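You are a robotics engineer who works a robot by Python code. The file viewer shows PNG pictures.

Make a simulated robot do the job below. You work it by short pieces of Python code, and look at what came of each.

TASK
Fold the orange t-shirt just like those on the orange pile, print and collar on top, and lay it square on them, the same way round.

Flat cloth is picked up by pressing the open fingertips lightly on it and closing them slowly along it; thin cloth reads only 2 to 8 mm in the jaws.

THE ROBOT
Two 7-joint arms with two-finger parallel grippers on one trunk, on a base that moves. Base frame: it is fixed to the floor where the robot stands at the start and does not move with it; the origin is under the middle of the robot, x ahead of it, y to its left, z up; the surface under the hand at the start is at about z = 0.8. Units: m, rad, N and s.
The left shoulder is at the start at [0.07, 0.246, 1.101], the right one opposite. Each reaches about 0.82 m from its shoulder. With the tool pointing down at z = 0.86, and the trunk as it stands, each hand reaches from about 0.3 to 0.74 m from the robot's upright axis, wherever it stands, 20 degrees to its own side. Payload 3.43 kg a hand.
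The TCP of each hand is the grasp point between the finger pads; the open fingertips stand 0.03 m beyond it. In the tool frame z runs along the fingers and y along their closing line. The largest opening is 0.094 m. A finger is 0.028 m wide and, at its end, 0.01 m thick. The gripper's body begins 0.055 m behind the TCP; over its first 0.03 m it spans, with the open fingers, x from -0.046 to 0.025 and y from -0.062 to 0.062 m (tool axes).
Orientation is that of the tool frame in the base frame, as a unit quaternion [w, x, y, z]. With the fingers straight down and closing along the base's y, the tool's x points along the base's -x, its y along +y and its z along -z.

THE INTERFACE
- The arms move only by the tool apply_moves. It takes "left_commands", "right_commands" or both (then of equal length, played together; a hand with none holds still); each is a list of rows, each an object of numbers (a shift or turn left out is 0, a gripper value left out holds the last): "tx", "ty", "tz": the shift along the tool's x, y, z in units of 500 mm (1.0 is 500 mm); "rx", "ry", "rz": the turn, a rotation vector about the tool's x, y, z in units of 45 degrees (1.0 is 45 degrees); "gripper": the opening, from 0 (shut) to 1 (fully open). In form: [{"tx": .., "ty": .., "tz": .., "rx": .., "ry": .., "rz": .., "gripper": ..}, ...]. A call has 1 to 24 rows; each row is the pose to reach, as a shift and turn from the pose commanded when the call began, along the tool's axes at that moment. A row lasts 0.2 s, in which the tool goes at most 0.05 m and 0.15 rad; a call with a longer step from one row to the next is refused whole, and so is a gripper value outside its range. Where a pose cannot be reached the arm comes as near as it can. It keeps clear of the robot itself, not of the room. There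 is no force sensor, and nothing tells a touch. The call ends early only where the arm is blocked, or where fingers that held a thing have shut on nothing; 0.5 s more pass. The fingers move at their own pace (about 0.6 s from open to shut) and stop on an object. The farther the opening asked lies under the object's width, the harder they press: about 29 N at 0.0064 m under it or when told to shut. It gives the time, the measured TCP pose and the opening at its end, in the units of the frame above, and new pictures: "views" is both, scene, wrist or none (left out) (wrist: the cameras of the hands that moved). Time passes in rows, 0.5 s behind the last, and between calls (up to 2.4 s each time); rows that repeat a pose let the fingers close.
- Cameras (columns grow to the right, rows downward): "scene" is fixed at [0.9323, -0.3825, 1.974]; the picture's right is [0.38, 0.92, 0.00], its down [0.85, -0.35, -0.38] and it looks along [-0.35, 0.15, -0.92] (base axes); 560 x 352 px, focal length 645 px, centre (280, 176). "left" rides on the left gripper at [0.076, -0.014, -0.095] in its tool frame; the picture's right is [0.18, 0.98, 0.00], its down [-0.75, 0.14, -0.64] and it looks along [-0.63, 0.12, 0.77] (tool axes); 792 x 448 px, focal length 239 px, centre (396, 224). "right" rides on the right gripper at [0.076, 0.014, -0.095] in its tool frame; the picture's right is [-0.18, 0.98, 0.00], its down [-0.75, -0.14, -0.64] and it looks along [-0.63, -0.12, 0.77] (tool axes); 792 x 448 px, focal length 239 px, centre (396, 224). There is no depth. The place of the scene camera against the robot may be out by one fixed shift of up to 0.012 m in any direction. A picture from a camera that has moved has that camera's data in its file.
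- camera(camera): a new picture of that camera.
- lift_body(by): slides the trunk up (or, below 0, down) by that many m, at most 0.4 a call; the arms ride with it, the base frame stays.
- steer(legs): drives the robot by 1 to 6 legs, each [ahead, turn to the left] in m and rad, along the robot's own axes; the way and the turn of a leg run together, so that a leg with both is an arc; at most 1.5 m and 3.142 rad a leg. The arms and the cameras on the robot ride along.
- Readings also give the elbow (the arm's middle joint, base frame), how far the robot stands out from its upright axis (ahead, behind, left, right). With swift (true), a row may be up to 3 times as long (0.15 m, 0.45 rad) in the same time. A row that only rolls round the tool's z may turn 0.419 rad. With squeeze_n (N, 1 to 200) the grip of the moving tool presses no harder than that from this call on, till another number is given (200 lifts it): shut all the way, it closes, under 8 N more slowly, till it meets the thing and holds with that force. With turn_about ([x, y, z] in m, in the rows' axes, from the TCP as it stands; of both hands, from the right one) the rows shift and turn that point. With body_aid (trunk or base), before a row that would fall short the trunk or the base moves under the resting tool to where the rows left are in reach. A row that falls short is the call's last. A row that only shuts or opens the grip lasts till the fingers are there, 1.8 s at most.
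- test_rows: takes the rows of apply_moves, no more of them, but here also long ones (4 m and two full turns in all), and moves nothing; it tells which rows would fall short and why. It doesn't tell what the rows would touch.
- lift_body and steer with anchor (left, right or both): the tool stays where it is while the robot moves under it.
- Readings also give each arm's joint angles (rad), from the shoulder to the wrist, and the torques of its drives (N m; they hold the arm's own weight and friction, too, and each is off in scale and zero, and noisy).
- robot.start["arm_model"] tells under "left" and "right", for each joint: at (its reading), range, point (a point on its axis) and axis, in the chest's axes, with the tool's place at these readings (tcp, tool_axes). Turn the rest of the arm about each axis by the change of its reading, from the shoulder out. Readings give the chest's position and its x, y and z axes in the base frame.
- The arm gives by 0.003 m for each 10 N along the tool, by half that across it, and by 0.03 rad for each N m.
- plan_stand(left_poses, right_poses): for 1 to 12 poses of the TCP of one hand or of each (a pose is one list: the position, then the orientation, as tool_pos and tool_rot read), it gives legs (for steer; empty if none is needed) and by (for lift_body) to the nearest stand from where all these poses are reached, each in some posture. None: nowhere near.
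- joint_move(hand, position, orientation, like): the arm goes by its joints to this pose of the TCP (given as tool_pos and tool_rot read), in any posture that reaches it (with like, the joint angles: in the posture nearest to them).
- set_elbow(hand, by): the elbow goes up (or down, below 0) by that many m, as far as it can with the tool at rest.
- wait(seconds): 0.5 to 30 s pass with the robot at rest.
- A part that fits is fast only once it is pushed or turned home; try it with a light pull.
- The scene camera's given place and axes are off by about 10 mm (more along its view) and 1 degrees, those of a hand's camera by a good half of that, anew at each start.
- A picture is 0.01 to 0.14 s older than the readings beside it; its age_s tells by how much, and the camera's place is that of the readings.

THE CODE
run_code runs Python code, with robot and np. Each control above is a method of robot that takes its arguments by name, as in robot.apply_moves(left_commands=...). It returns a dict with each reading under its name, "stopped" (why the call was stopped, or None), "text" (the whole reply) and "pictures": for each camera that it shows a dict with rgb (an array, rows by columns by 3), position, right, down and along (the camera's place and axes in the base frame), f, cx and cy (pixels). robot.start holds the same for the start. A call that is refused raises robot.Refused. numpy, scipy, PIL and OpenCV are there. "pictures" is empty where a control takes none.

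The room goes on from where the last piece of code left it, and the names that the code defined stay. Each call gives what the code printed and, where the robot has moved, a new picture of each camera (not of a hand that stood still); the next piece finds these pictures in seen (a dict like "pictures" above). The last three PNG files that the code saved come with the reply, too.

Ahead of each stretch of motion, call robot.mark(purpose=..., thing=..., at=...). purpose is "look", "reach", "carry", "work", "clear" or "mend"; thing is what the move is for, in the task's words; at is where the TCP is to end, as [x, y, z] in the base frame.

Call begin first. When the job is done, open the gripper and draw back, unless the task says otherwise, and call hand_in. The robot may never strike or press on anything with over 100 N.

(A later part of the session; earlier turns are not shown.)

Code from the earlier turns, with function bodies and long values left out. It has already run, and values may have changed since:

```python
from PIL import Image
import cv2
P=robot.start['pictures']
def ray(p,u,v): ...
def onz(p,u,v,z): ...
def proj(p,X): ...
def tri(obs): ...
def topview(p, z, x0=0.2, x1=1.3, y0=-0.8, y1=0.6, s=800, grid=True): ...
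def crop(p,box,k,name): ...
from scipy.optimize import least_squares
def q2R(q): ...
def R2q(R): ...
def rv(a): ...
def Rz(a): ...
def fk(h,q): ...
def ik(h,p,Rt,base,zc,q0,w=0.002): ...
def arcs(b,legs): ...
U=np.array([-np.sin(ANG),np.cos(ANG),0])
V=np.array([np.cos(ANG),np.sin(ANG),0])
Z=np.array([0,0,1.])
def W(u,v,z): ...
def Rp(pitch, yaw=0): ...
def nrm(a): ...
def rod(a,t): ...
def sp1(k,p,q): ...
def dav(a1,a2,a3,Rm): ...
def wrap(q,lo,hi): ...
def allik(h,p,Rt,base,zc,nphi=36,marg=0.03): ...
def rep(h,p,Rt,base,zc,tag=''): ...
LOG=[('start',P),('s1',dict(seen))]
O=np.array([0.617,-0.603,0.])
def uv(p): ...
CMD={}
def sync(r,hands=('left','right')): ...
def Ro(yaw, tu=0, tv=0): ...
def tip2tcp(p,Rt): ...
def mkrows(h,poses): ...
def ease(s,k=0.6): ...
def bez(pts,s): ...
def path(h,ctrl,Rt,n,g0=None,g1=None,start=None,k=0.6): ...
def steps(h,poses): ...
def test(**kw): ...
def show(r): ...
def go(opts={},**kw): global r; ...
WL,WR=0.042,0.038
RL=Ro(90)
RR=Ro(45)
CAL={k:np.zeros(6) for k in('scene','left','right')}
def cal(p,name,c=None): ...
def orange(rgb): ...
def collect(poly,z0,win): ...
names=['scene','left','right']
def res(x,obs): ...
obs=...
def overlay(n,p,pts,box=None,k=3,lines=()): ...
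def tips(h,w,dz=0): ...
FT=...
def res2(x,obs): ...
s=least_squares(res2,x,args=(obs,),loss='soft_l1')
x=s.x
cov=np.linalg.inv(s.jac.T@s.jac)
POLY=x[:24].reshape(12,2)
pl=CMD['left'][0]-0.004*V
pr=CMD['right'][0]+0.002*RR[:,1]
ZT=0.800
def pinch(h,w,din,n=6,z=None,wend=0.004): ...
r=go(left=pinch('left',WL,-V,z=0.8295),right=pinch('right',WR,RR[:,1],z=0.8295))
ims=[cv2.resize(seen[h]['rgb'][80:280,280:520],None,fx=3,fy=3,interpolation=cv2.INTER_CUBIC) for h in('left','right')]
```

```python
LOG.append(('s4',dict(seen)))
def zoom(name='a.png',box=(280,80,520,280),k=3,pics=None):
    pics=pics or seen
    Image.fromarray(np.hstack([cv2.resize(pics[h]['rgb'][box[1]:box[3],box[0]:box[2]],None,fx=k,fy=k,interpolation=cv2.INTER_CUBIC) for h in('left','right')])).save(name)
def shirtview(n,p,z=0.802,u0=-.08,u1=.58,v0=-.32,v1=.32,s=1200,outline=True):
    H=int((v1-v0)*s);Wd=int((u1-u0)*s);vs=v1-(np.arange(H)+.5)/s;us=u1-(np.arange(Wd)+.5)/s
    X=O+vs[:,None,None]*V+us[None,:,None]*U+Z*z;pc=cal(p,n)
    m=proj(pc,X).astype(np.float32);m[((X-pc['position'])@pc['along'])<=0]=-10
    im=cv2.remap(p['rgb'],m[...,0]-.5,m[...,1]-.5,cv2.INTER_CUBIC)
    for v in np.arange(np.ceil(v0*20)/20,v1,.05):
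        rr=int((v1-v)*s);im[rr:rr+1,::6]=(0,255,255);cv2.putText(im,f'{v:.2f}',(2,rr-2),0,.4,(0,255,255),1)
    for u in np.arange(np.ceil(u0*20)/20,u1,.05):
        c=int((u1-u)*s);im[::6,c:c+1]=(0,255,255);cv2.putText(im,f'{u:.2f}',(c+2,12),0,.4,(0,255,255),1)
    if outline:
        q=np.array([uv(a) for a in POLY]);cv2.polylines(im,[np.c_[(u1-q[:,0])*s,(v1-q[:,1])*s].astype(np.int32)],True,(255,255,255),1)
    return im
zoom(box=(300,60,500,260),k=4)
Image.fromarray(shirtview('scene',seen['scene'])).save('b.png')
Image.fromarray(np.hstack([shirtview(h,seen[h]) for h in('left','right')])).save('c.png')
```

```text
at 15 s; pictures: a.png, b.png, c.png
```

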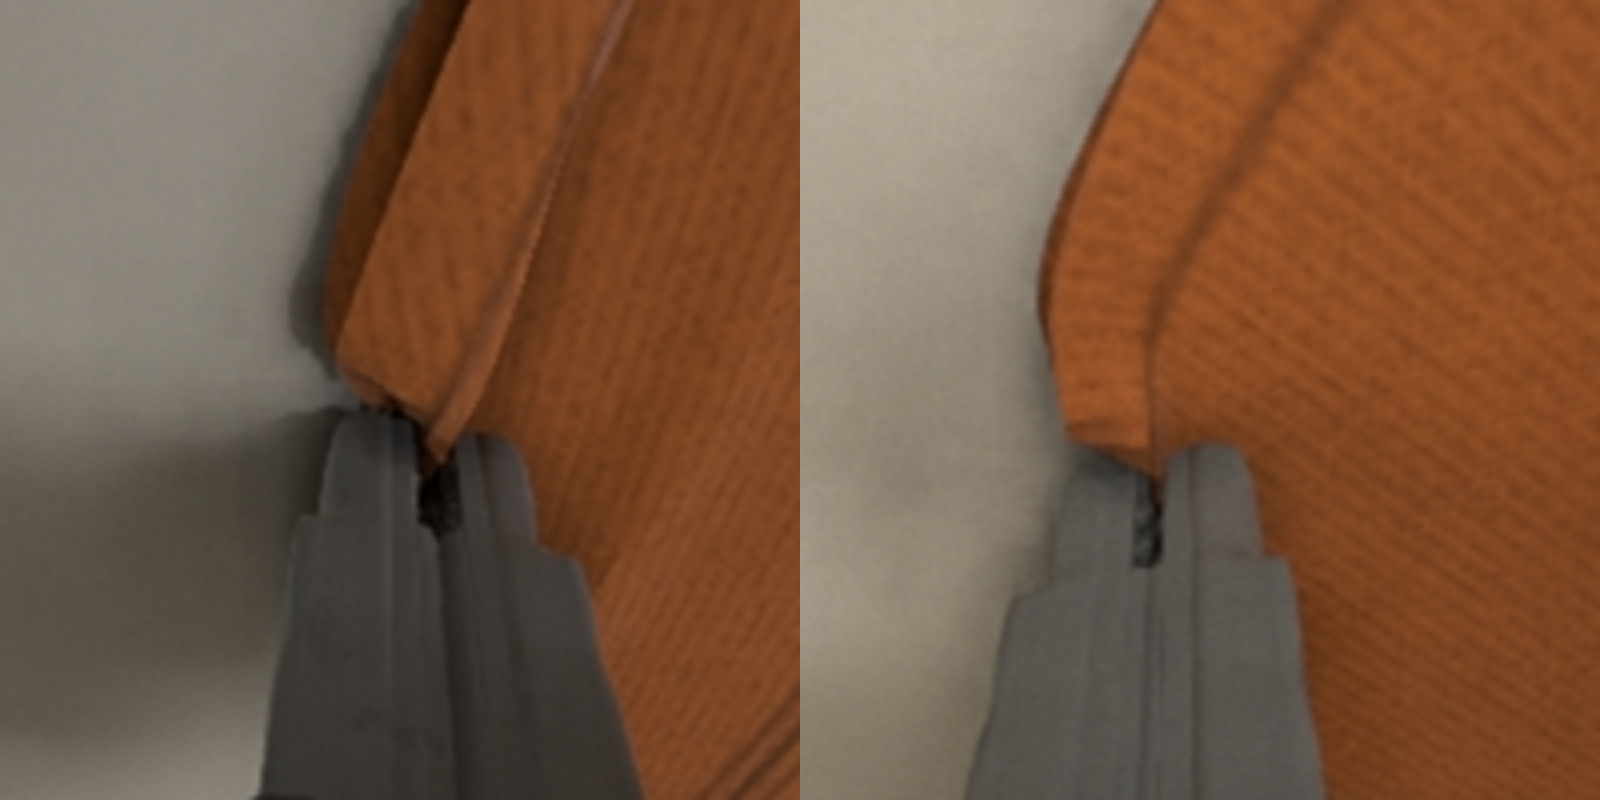

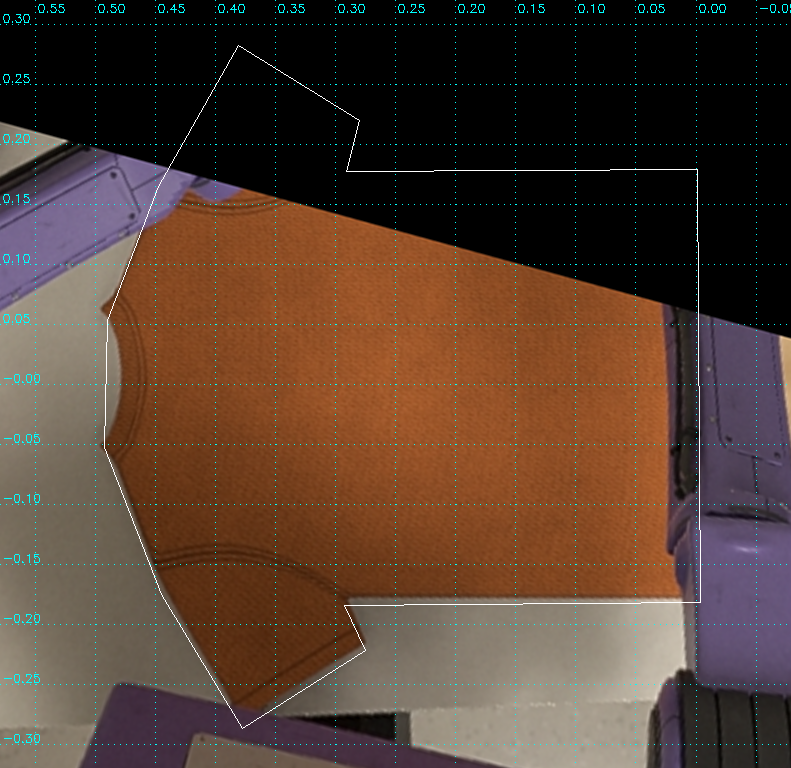

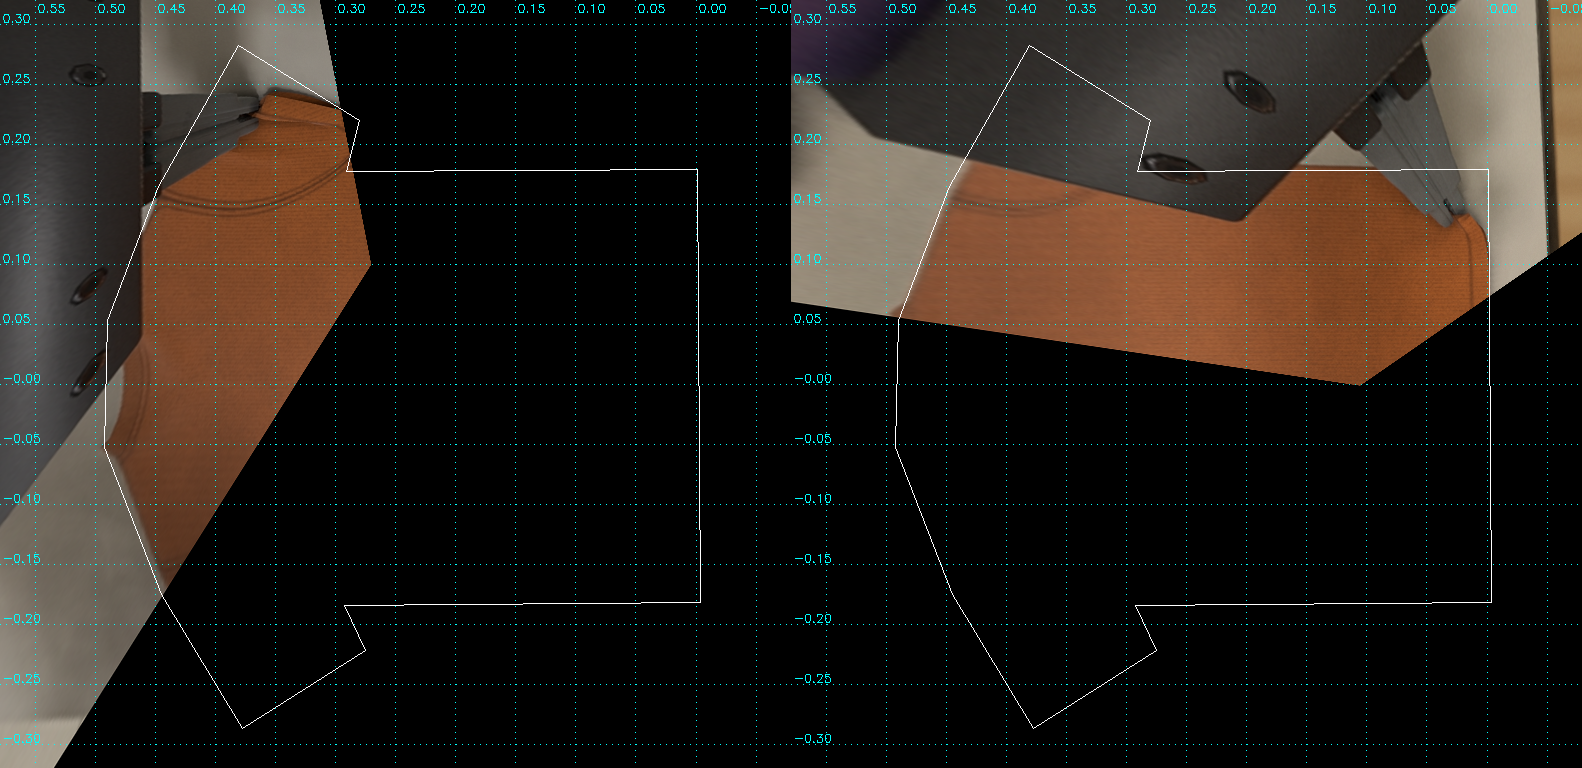

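```python
def tipof(h): p,Rt=CMD[h];return p+0.03*Rt[:,2]
print(uv(tipof('left')),uv(tipof('right')))
def arcpose(th,u0,u1,v0,v1,hh,z0,z1,ori):
    s=th/np.pi;Rt=ori(s)
    p=W(u0+(u1-u0)*s,(v0+v1)/2+(v0-v1)/2*np.cos(th),z0+(z1-z0)*s+hh*np.sin(th))
    return (tip2tcp(p,Rt),Rt,0.)
ul,vl=uv(tipof('left'));ur,vr=uv(tipof('right'))
FL=lambda th:arcpose(th,ul,ul,vl,-0.021,0.105,ZT+.002,ZT+.02,lambda s:Ro(90,0,40*s))
FR=lambda th:arcpose(th,ur,ur-0.003,vr,0.056,0.036,ZT+.002,ZT+.018,lambda s:Ro(45+90*s,25*np.sin(min(s*1.6,1)*np.pi/2),25*max(0,s-.3)/.7))
ths=[np.pi/2*ease(i/9) for i in range(1,10)]
PL=[FL(t) for t in ths];PR=[FR(t) for t in ths]
test(left=PL,right=PR)
for bb in([0.317,-0.24,-.341],[0.176,-0.19,-.341],[0.13,-0.173,-.341]):
    for t in(np.pi/2,np.pi):
        rep('left',*FL(t)[:2],bb,1.1,str(bb));rep('right',*FR(t)[:2],bb,1.1)
```

```text
[0.378 0.226] [0.03606245 0.14693755]
left 9 max step (np.float64(0.028), 0.05)
right 9 max step (np.float64(0.011), 0.13)
every row is in reach
[0.317, -0.24, -0.341] left d=0.304 | q6+ phi 10..120 n=15 q5 2.1..-0.2 q7 -0.4..-1.4 | q6- phi 30..120 n=13 q5 -1.0..-1.0 q7 -2.9..-2.1 
 right d=0.424 | q6+ phi -20..120 n=14 q5 -2.4..0.8 q7 0.2..1.5 | q6- phi -20..120 n=16 q5 1.4..-1.1 q7 -2.3..-0.5 
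[0.317, -0.24, -0.341] left d=0.212 
 right d=0.335 | q6+ phi -30..100 n=14 q5 -1.7..1.1 q7 -1.3..1.0 | q6- phi -30..100 n=14 q5 2.1..-1.5 q7 2.4..-1.5 
[0.176, -0.19, -0.341] left d=0.446 | q6+ phi 0..130 n=14 q5 2.7..-0.2 q7 -1.0..-1.5 | q6- phi -10..130 n=11 q5 0.2..-1.4 q7 2.2..-2.7 
 right d=0.572 | q6+ phi -40..130 n=15 q5 -2.4..0.7 q7 0.4..1.1 | q6- phi -40..130 n=18 q5 1.7..-1.2 q7 -1.9..-0.8 
[0.176, -0.19, -0.341] left d=0.310 | q6+ phi 0..130 n=14 q5 0.8..-0.7 q7 1.2..-1.1 | q6- phi 0..130 n=14 q5 -2.0..-2.2 q7 -1.6..-2.6 
 right d=0.478 | q6+ phi -30..120 n=15 q5 -1.9..0.9 q7 -0.9..0.6 | q6- phi -30..120 n=15 q5 1.9..-1.4 q7 2.9..-1.7 
[0.13, -0.173, -0.341] left d=0.493 | q6+ phi 0..130 n=14 q5 2.7..-0.1 q7 -1.1..-1.5 | q6- phi -10..130 n=8 q5 0.2..-1.6 q7 2.2..-2.9 
 right d=0.621 | q6+ phi -40..130 n=15 q5 -2.5..0.7 q7 0.6..0.9 | q6- phi -40..130 n=18 q5 1.7..-1.3 q7 -1.6..-1.1 
[0.13, -0.173, -0.341] left d=0.350 | q6+ phi 0..130 n=14 q5 0.9..-0.6 q7 1.0..-1.1 | q6- phi 0..130 n=14 q5 -2.0..-2.2 q7 -1.8..-2.7 
 right d=0.525 | q6+ phi -40..130 n=16 q5 -1.9..0.8 q7 -0.8..0.5 | q6- phi 30..130 n=11 q5 0.3..-1.5 q7 -2.8..-1.8
at 15 s; pictures: scene
```

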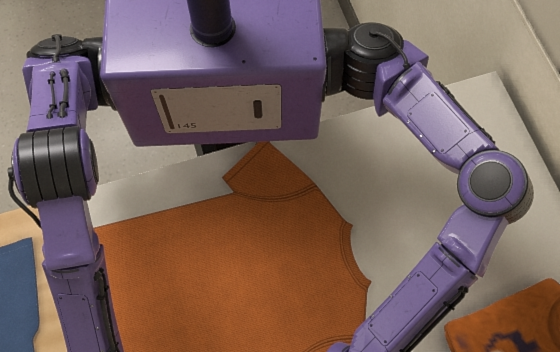

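```python
robot.mark(purpose='work',thing='far side of the orange t-shirt (fold in)',at=[float(a) for a in FL(np.pi)[0].round(3)])
r=go(left=PL,right=PR)
```

```text
t 17.4 stopped None base [0.3169, -0.2403, -0.341] chest z 1.0999
left [0.7561, -0.2394, 0.9451] err mm [-0.4  0.4  0.9] rad [-0.002 -0.001  0.006] w 0.0036 
   q [2.26, 0.803, 0.991, 2.332, 1.086, 1.48, -0.316] tau [10.67, -0.45, 5.53, -2.6, -0.53, -0.29, 0.09] elbow [0.698, 0.089, 1.227]
right [0.7162, -0.5926, 0.8736] err mm [-0.7  0.5  0.4] rad [ 0.003 -0.005 -0.001] w 0.0022 
   q [2.426, 0.424, 0.192, 1.847, 0.171, -0.712, -1.724] tau [14.49, -2.01, 4.01, -4.46, 0.21, 0.05, 0.06] elbow [0.444, -0.668, 1.282]
at 17 s; pictures: scene, right, left
```

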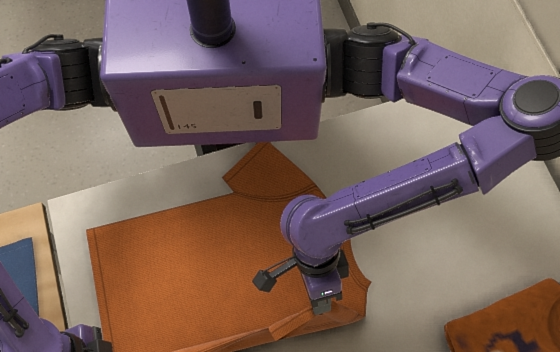

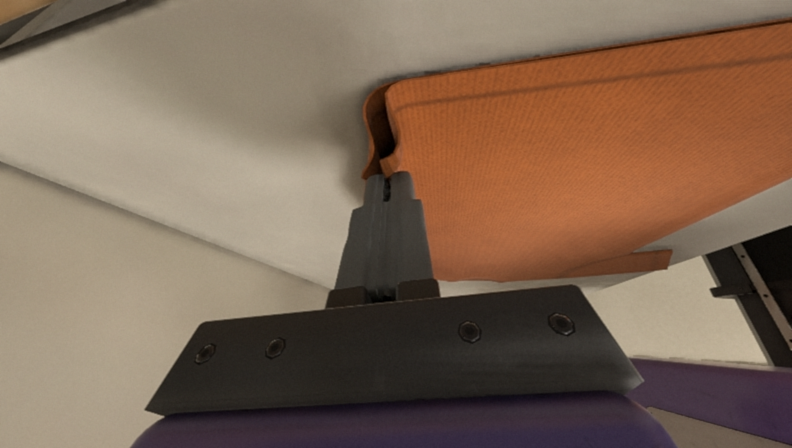

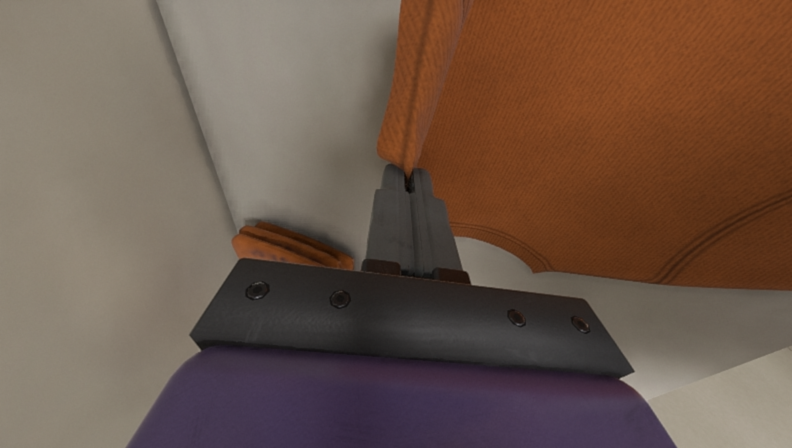

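```python
LOG.append(('s5',dict(seen)))
zoom(box=(300,40,500,240),k=4)
Image.fromarray(shirtview('scene',seen['scene'])).save('b.png')
Image.fromarray(np.hstack([shirtview(h,seen[h]) for h in('left','right')])).save('c.png')
```

```text
at 17 s; pictures: a.png, b.png, c.png
```

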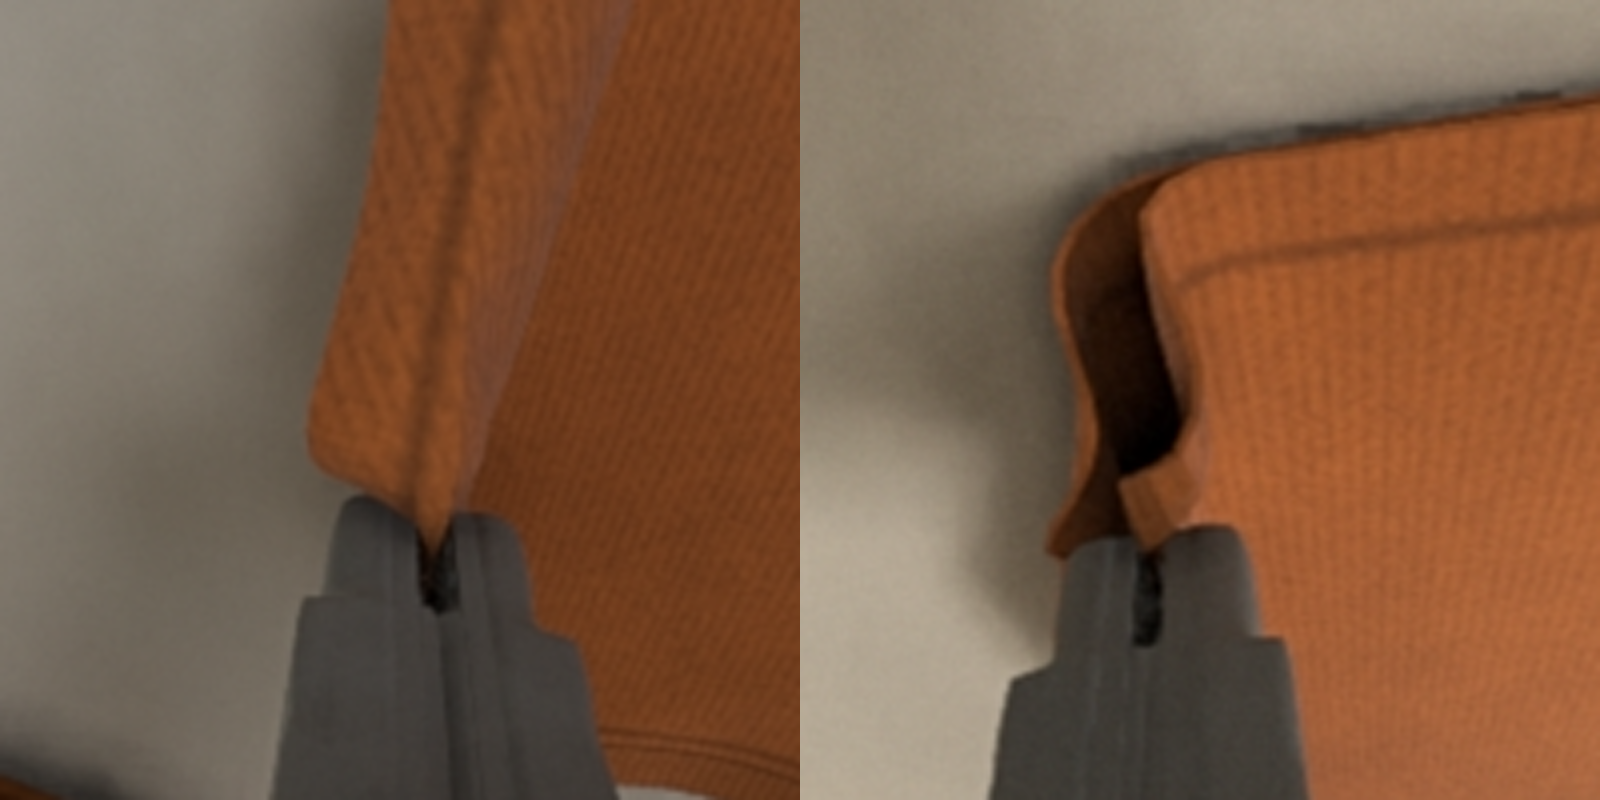

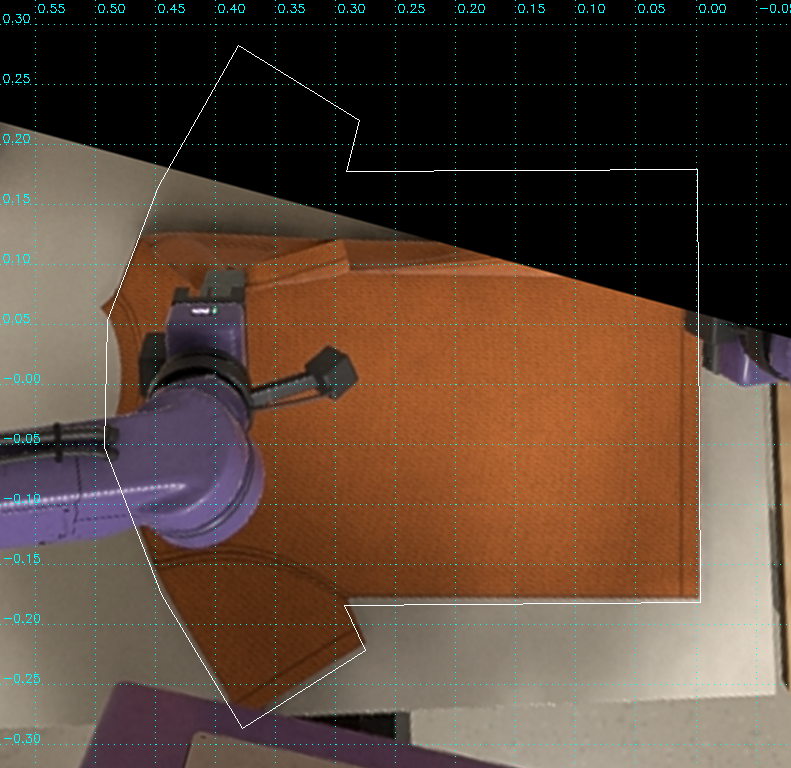

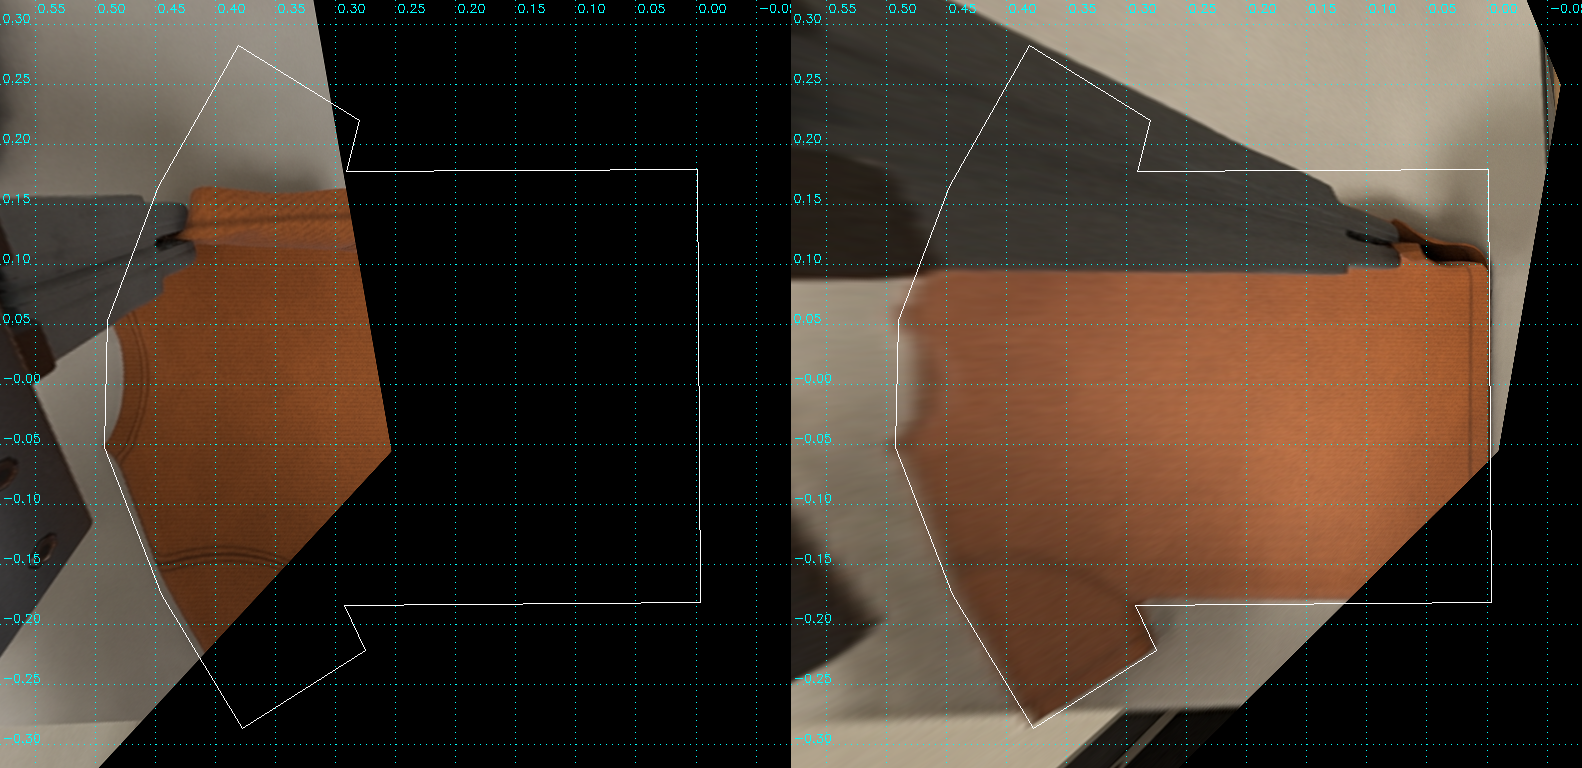

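```python
r=robot.steer(legs=[[-0.15,0]],anchor='both')
show(r)
```

```text
t 21.7 stopped None base [0.1692, -0.1889, -0.345] chest z 1.1
left [0.7535, -0.2382, 0.9445] err mm [-3.   1.6  0.3] rad [-0.002 -0.001  0.006] w 0.0036 
   q [2.087, 0.592, 1.012, 1.754, 1.215, 1.372, -0.628] tau [14.74, 0.41, 6.66, -3.68, -0.39, -0.34, 0.0] elbow [0.584, 0.076, 1.212]
right [0.7142, -0.5914, 0.8736] err mm [-2.7  1.7  0.4] rad [ 0.003 -0.002  0.001] w 0.0022 
   q [1.988, 0.265, 0.347, 1.018, 0.339, -1.18, -1.569] tau [20.65, -0.24, 3.24, -5.71, 0.25, 0.23, -0.02] elbow [0.385, -0.596, 1.189]
at 22 s; pictures: scene
```

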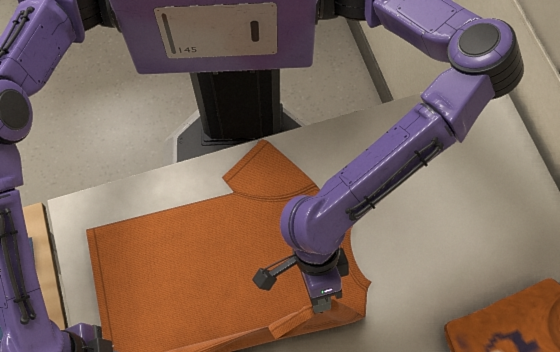

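```python
def resync(r):
    sync(r)
    for h in CMD: CMD[h]=(CMD[h][0]-np.array([-.0006,.0004,.0004]),CMD[h][1])
resync(r)
ths=[np.pi/2+np.pi/2*ease(i/9) for i in range(1,10)]
PL=[FL(t) for t in ths];PR=[FR(t) for t in ths]
t=robot.test_rows(left_commands=mkrows('left',PL),right_commands=mkrows('right',PR));print(t['text'])
if 'every row is in reach' in t['text']: r=go(left=PL,right=PR)
```

```text
every row is in reach
t 24.1 stopped None base [0.1693, -0.189, -0.345] chest z 1.1
left [0.6239, -0.2227, 0.8436] err mm [-1.2  0.2  0.6] rad [ 0.     0.003 -0.001] w 0.0034 
   q [2.035, 0.447, 0.792, 2.297, 0.424, 1.475, 0.265] tau [11.85, 1.09, 5.06, -1.11, -0.51, -0.09, 0.08] elbow [0.593, 0.036, 1.203]
right [0.6627, -0.5876, 0.8436] err mm [-0.3  0.3  1.1] rad [ 0.001 -0.    -0.002] w 0.0022 
   q [2.108, 0.635, 0.457, 1.581, -0.136, -0.494, -2.58] tau [17.5, -2.67, 5.94, -3.25, 0.17, 0.35, 0.05] elbow [0.307, -0.669, 1.201]
at 24 s; pictures: scene, right, left
```

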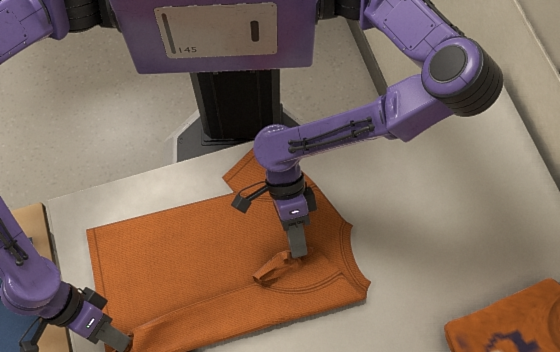

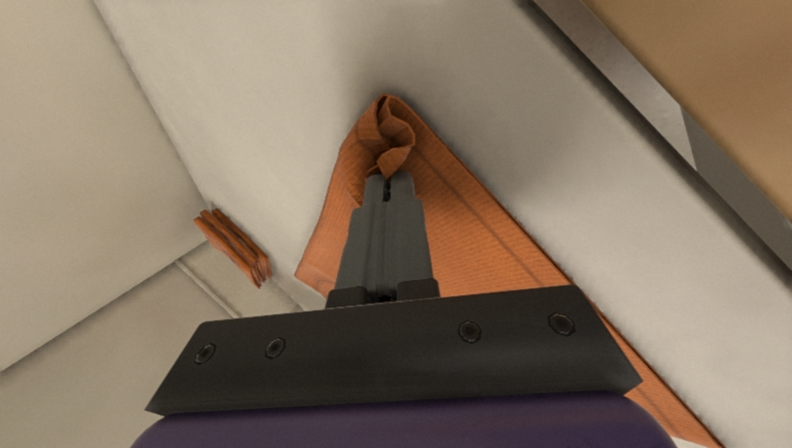

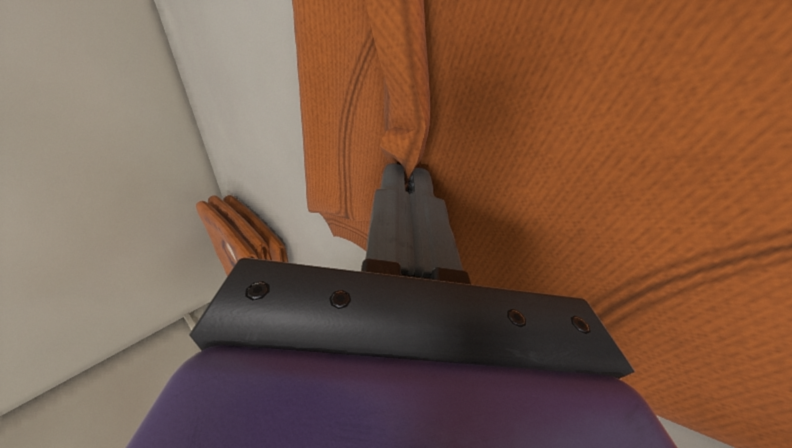

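```python
LOG.append(('s6',dict(seen)))
zoom(box=(280,60,480,260),k=4)
Image.fromarray(shirtview('scene',seen['scene'],z=.807,v0=-.2,v1=.2,s=2000)).save('b.png')
Image.fromarray(np.hstack([shirtview(h,seen[h],z=.807) for h in('left','right')])).save('c.png')
```

```text
at 24 s; pictures: a.png, b.png, c.png
```

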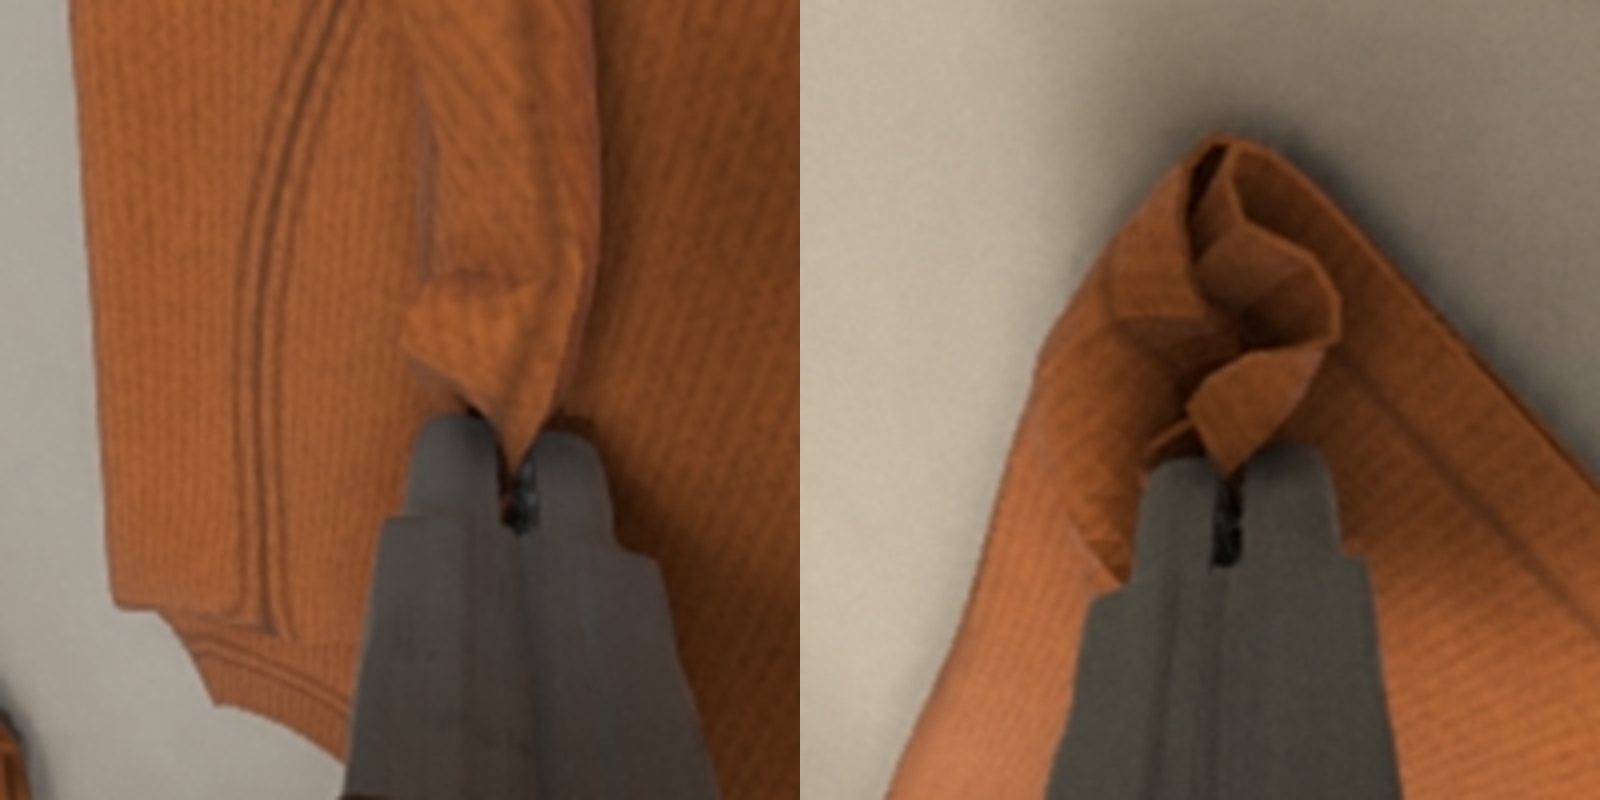

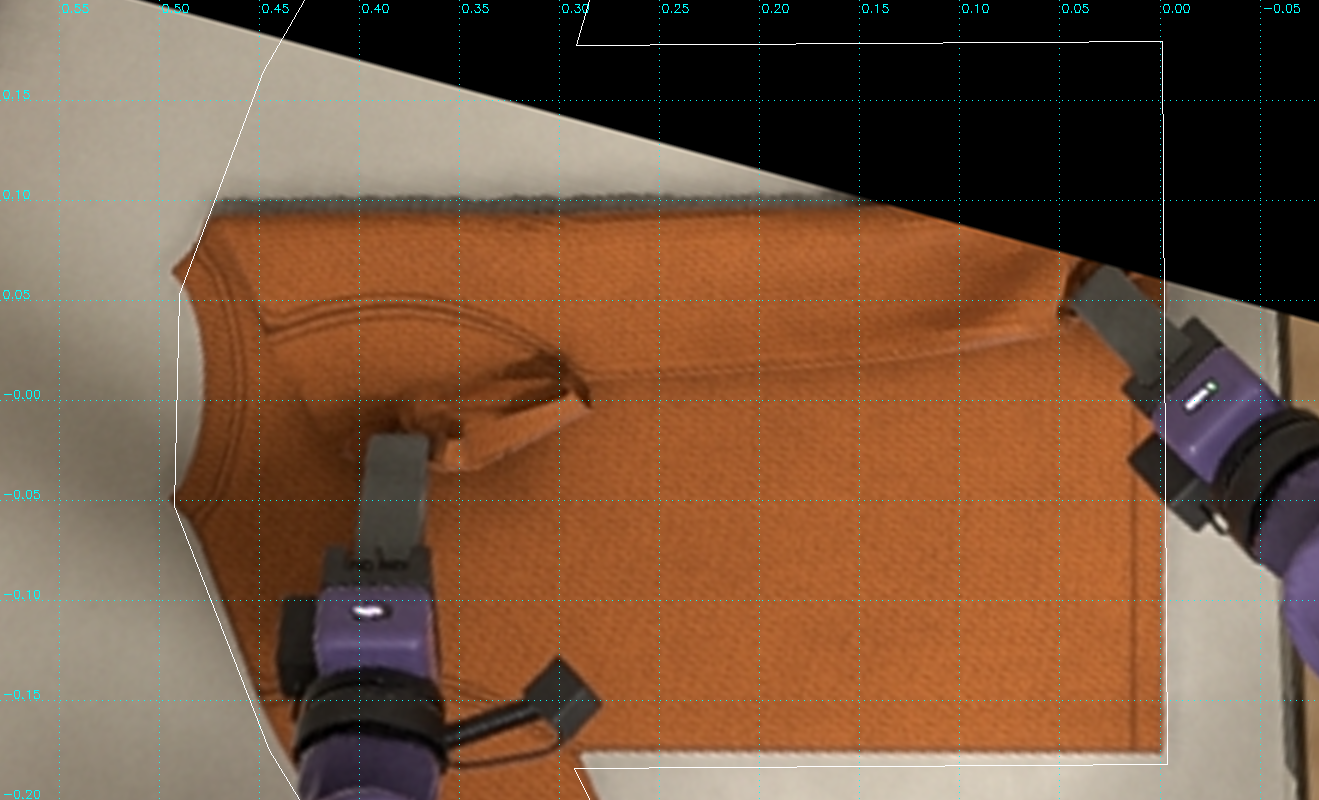

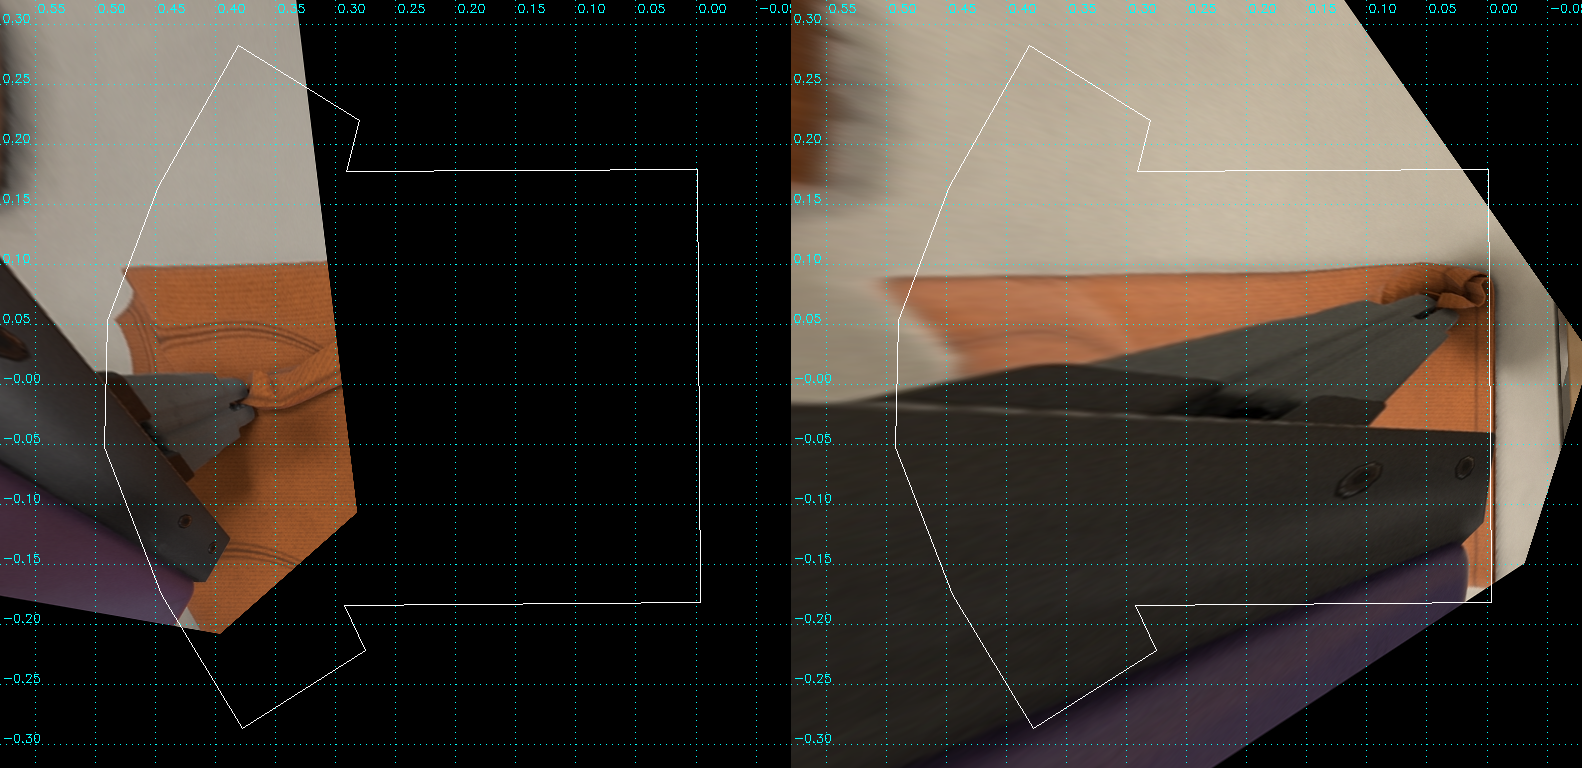

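```python
pL,RLc=CMD['left'];pR,RRc=CMD['right']
d1=nrm(U+V)
a=pR-0.010*V-0.005*U
PR=[(pR-0.005*V-0.0025*U,RRc,0.),(a,RRc,0.),(a,RRc,0.),(a-0.006*d1+0.003*Z,RRc,0.016),(a-0.016*d1+0.008*Z,RRc,0.028),(a-0.03*d1+0.018*Z,RRc,0.034)]
PL=[(pL,RLc,0.),(pL,RLc,0.),(pL,RLc,0.),(pL-0.008*V+0.003*Z,RLc,0.016),(pL-0.02*V+0.008*Z,RLc,0.028),(pL-0.036*V+0.018*Z,RLc,0.034)]
# next grasps (near side), orientation choice
for bb in([0.169,-0.189,-.345],[0.1,-0.164,-.345]):
  for zc in(1.1,1.2):
    print(bb,zc)
    for nm,h,tp,Rt in[('slv0','left',W(.379,-.245,.802),Ro(90)),('slv1','left',W(.379,.04,.825),Ro(90,0,-30)),('slv1','left',W(.379,.04,.825),Ro(90,0,-15)),
                  ('hem0','right',W(.015,-.16,.802),Ro(135)),('hem0','right',W(.015,-.16,.802),Ro(90)),('hem1','right',W(.03,-.04,.82),Ro(45,20,-20)),('hem1','right',W(.03,-.04,.82),Ro(90,0,-35))]:
        rep(h,tip2tcp(tp,Rt),Rt,bb,zc,nm)
```

```text
[0.169, -0.189, -0.345] 1.1
slv0 left d=0.252 
slv1 left d=0.569 | q6+ phi 0..120 n=13 q5 2.8..0.3 q7 -1.8..-1.9 | q6- phi -20..120 n=12 q5 1.1..-0.5 q7 2.3..-2.6 
slv1 left d=0.517 | q6+ phi 10..130 n=13 q5 2.7..-0.0 q7 -1.5..-1.7 | q6- phi -10..130 n=12 q5 0.7..-0.8 q7 2.1..-2.6 
hem0 right d=0.342 | q6+ phi -20..110 n=14 q5 -2.5..0.4 q7 -0.3..0.7 | q6- phi -10..110 n=14 q5 0.6..-1.2 q7 -2.9..-1.0 
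hem0 right d=0.342 | q6+ phi -20..110 n=14 q5 -2.5..0.4 q7 0.5..1.5 | q6- phi -20..110 n=15 q5 0.9..-1.2 q7 -2.3..-0.2 
hem1 right d=0.542 | q6+ phi -40..130 n=14 q5 -2.8..0.1 q7 1.1..1.5 | q6- phi -40..130 n=18 q5 1.5..-0.6 q7 -0.9..0.8 
hem1 right d=0.581 | q6+ phi -20..90 n=12 q5 2.8..0.6 q7 0.7..0.8 | q6- phi -30..90 n=13 q5 1.0..-0.3 q7 -1.3..-0.1 
[0.169, -0.189, -0.345] 1.2
slv0 left d=0.298 | q6+ phi 20..130 n=12 q5 1.0..-0.1 q7 1.1..-0.6 | q6- phi 20..130 n=12 q5 -1.9..-1.7 q7 -1.8..-2.3 
slv1 left d=0.592 | q6+ phi 10..130 n=13 q5 2.7..0.2 q7 -1.7..-1.8 | q6- phi -30..80 n=12 q5 1.2..-0.5 q7 2.2..2.9 
slv1 left d=0.538 | q6+ phi 10..130 n=13 q5 2.8..0.2 q7 -1.4..-1.5 | q6- phi -10..70 n=9 q5 0.6..-0.8 q7 2.1..2.9 
hem0 right d=0.377 | q6+ phi -20..110 n=13 q5 -2.1..0.4 q7 -0.6..0.8 | q6- phi -20..110 n=13 q5 1.3..-1.6 q7 2.8..-1.2 
hem0 right d=0.377 | q6+ phi -20..110 n=13 q5 -2.1..0.4 q7 0.2..1.6 | q6- phi -20..110 n=14 q5 1.3..-1.6 q7 -2.7..-0.4 
hem1 right d=0.566 | q6+ phi -40..130 n=15 q5 -2.7..0.3 q7 1.2..1.6 | q6- phi -40..130 n=18 q5 1.4..-1.0 q7 -1.0..0.3 
hem1 right d=0.606 | q6+ phi -20..120 n=15 q5 2.8..-0.1 q7 0.8..0.6 | q6- phi -40..120 n=17 q5 1.2..-0.9 q7 -1.3..-0.2 
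[0.1, -0.164, -0.345] 1.1
slv0 left d=0.306 | q6+ phi 10..130 n=13 q5 2.5..-0.1 q7 -0.4..-1.0 | q6- phi 0..130 n=13 q5 0.1..-1.1 q7 2.5..-2.0 
slv1 left d=0.641 
slv1 left d=0.589 | q6+ phi 0..130 n=14 q5 2.8..0.1 q7 -1.7..-1.8 | q6- phi -20..70 n=10 q5 0.9..-0.5 q7 2.2..2.9 
hem0 right d=0.413 | q6+ phi -20..120 n=14 q5 -2.7..0.2 q7 -0.1..0.4 | q6- phi -20..120 n=16 q5 0.8..-1.2 q7 -2.9..-1.0 
hem0 right d=0.413 | q6+ phi -20..120 n=14 q5 -2.7..0.2 q7 0.7..1.2 | q6- phi -20..120 n=16 q5 0.8..-1.2 q7 -2.1..-0.2 
hem1 right d=0.614 | q6+ phi 0..130 n=14 q5 2.8..0.2 q7 1.4..1.3 | q6- phi -40..130 n=18 q5 1.6..-0.9 q7 -0.5..0.3 
hem1 right d=0.653 
[0.1, -0.164, -0.345] 1.2
slv0 left d=0.346 | q6+ phi 10..130 n=13 q5 1.9..-0.0 q7 0.3..-0.8 | q6- phi 10..130 n=13 q5 -1.2..-1.7 q7 -2.7..-2.4 
slv1 left d=0.662 
slv1 left d=0.608 | q6+ phi 0..130 n=14 q5 2.8..0.2 q7 -1.7..-1.7 | q6- phi -30..130 n=17 q5 1.1..-1.4 q7 2.2..2.9 
hem0 right d=0.443 | q6+ phi -20..120 n=14 q5 -2.5..0.3 q7 -0.2..0.6 | q6- phi -10..120 n=14 q5 0.6..-1.6 q7 -2.8..-1.3 
hem0 right d=0.443 | q6+ phi -20..120 n=14 q5 -2.5..0.3 q7 0.6..1.3 | q6- phi -20..120 n=15 q5 0.9..-1.6 q7 -2.3..-0.5 
hem1 right d=0.636 
hem1 right d=0.676
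at 24 s; pictures: none, as the robot has not moved
```

```python
robot.mark(purpose='clear',thing='far side of the orange t-shirt',at=[float(a) for a in (PL[-1][0]+0.1*Z).round(3)])
r=go(left=PL,right=PR)
r=robot.lift_body(by=0.10);resync(r);show(r)
```

```text
t 26.0 stopped None base [0.1693, -0.189, -0.345] chest z 1.1
left [0.589, -0.218, 0.8613] err mm [-0.4  0.4  0.3] rad [ 0.     0.003 -0.001] w 0.0344 
   q [2.086, 0.426, 0.833, 2.405, 0.443, 1.56, 0.302] tau [11.79, 1.04, 4.86, -0.86, -0.47, -0.05, 0.08] elbow [0.587, 0.031, 1.217]
right [0.6281, -0.6092, 0.8608] err mm [-0.6  0.8  0.3] rad [ 0.002 -0.    -0.003] w 0.0336 
   q [2.239, 0.742, 0.374, 1.693, -0.176, -0.518, -2.583] tau [15.83, -4.11, 6.28, -3.22, 0.21, 0.27, 0.06] elbow [0.27, -0.683, 1.215]
t 27.9 stopped None base [0.1693, -0.189, -0.345] chest z 1.2005
left [0.5892, -0.2185, 0.9612] err mm [-0.6  0.4  0.4] rad [0. 0. 0.] w 0.0344 
   q [2.075, 0.429, 0.838, 2.403, 0.436, 1.571, 0.293] tau [11.77, 1.81, 4.91, -0.48, -0.49, -0.06, -0.02] elbow [0.588, 0.032, 1.315]
right [0.6286, -0.6099, 0.9604] err mm [-0.6  0.4  0.4] rad [0. 0. 0.] w 0.0336 
   q [2.238, 0.733, 0.368, 1.689, -0.155, -0.518, -2.599] tau [16.16, -3.12, 6.06, -2.91, 0.24, 0.27, 0.06] elbow [0.272, -0.682, 1.316]
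at 28 s; pictures: scene, right, left
```

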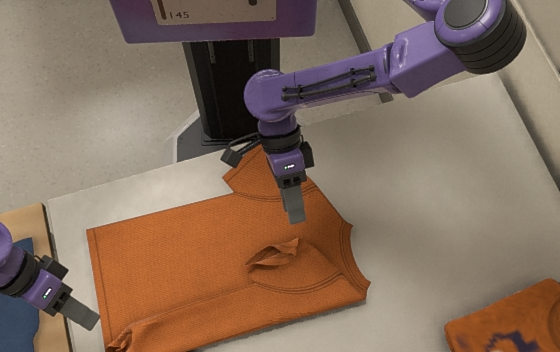

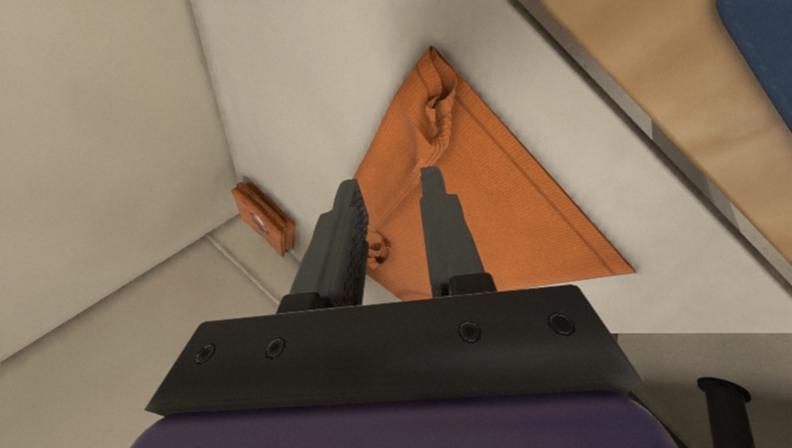

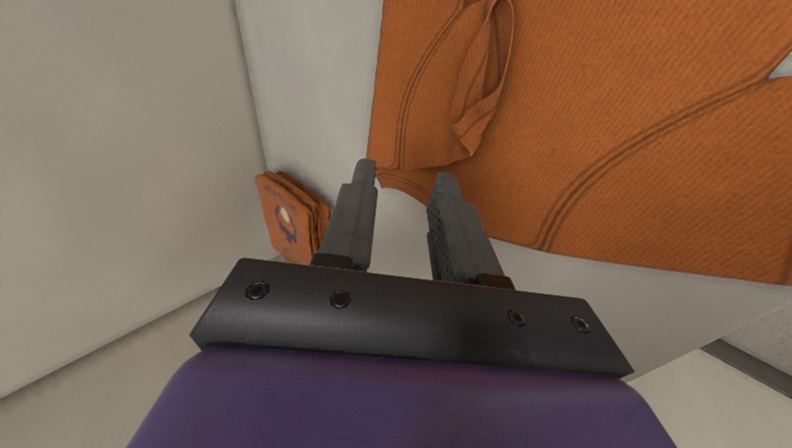

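```python
LOG.append(('s7',dict(seen)))
zoom(box=(340,0,540,200),k=4)
Image.fromarray(shirtview('scene',seen['scene'],z=.807,v0=-.3,v1=.15,s=2000)).save('b.png')
Image.fromarray(np.hstack([shirtview(h,seen[h],z=.807) for h in('left','right')])).save('c.png')
```

```text
at 28 s; pictures: a.png, b.png, c.png
```

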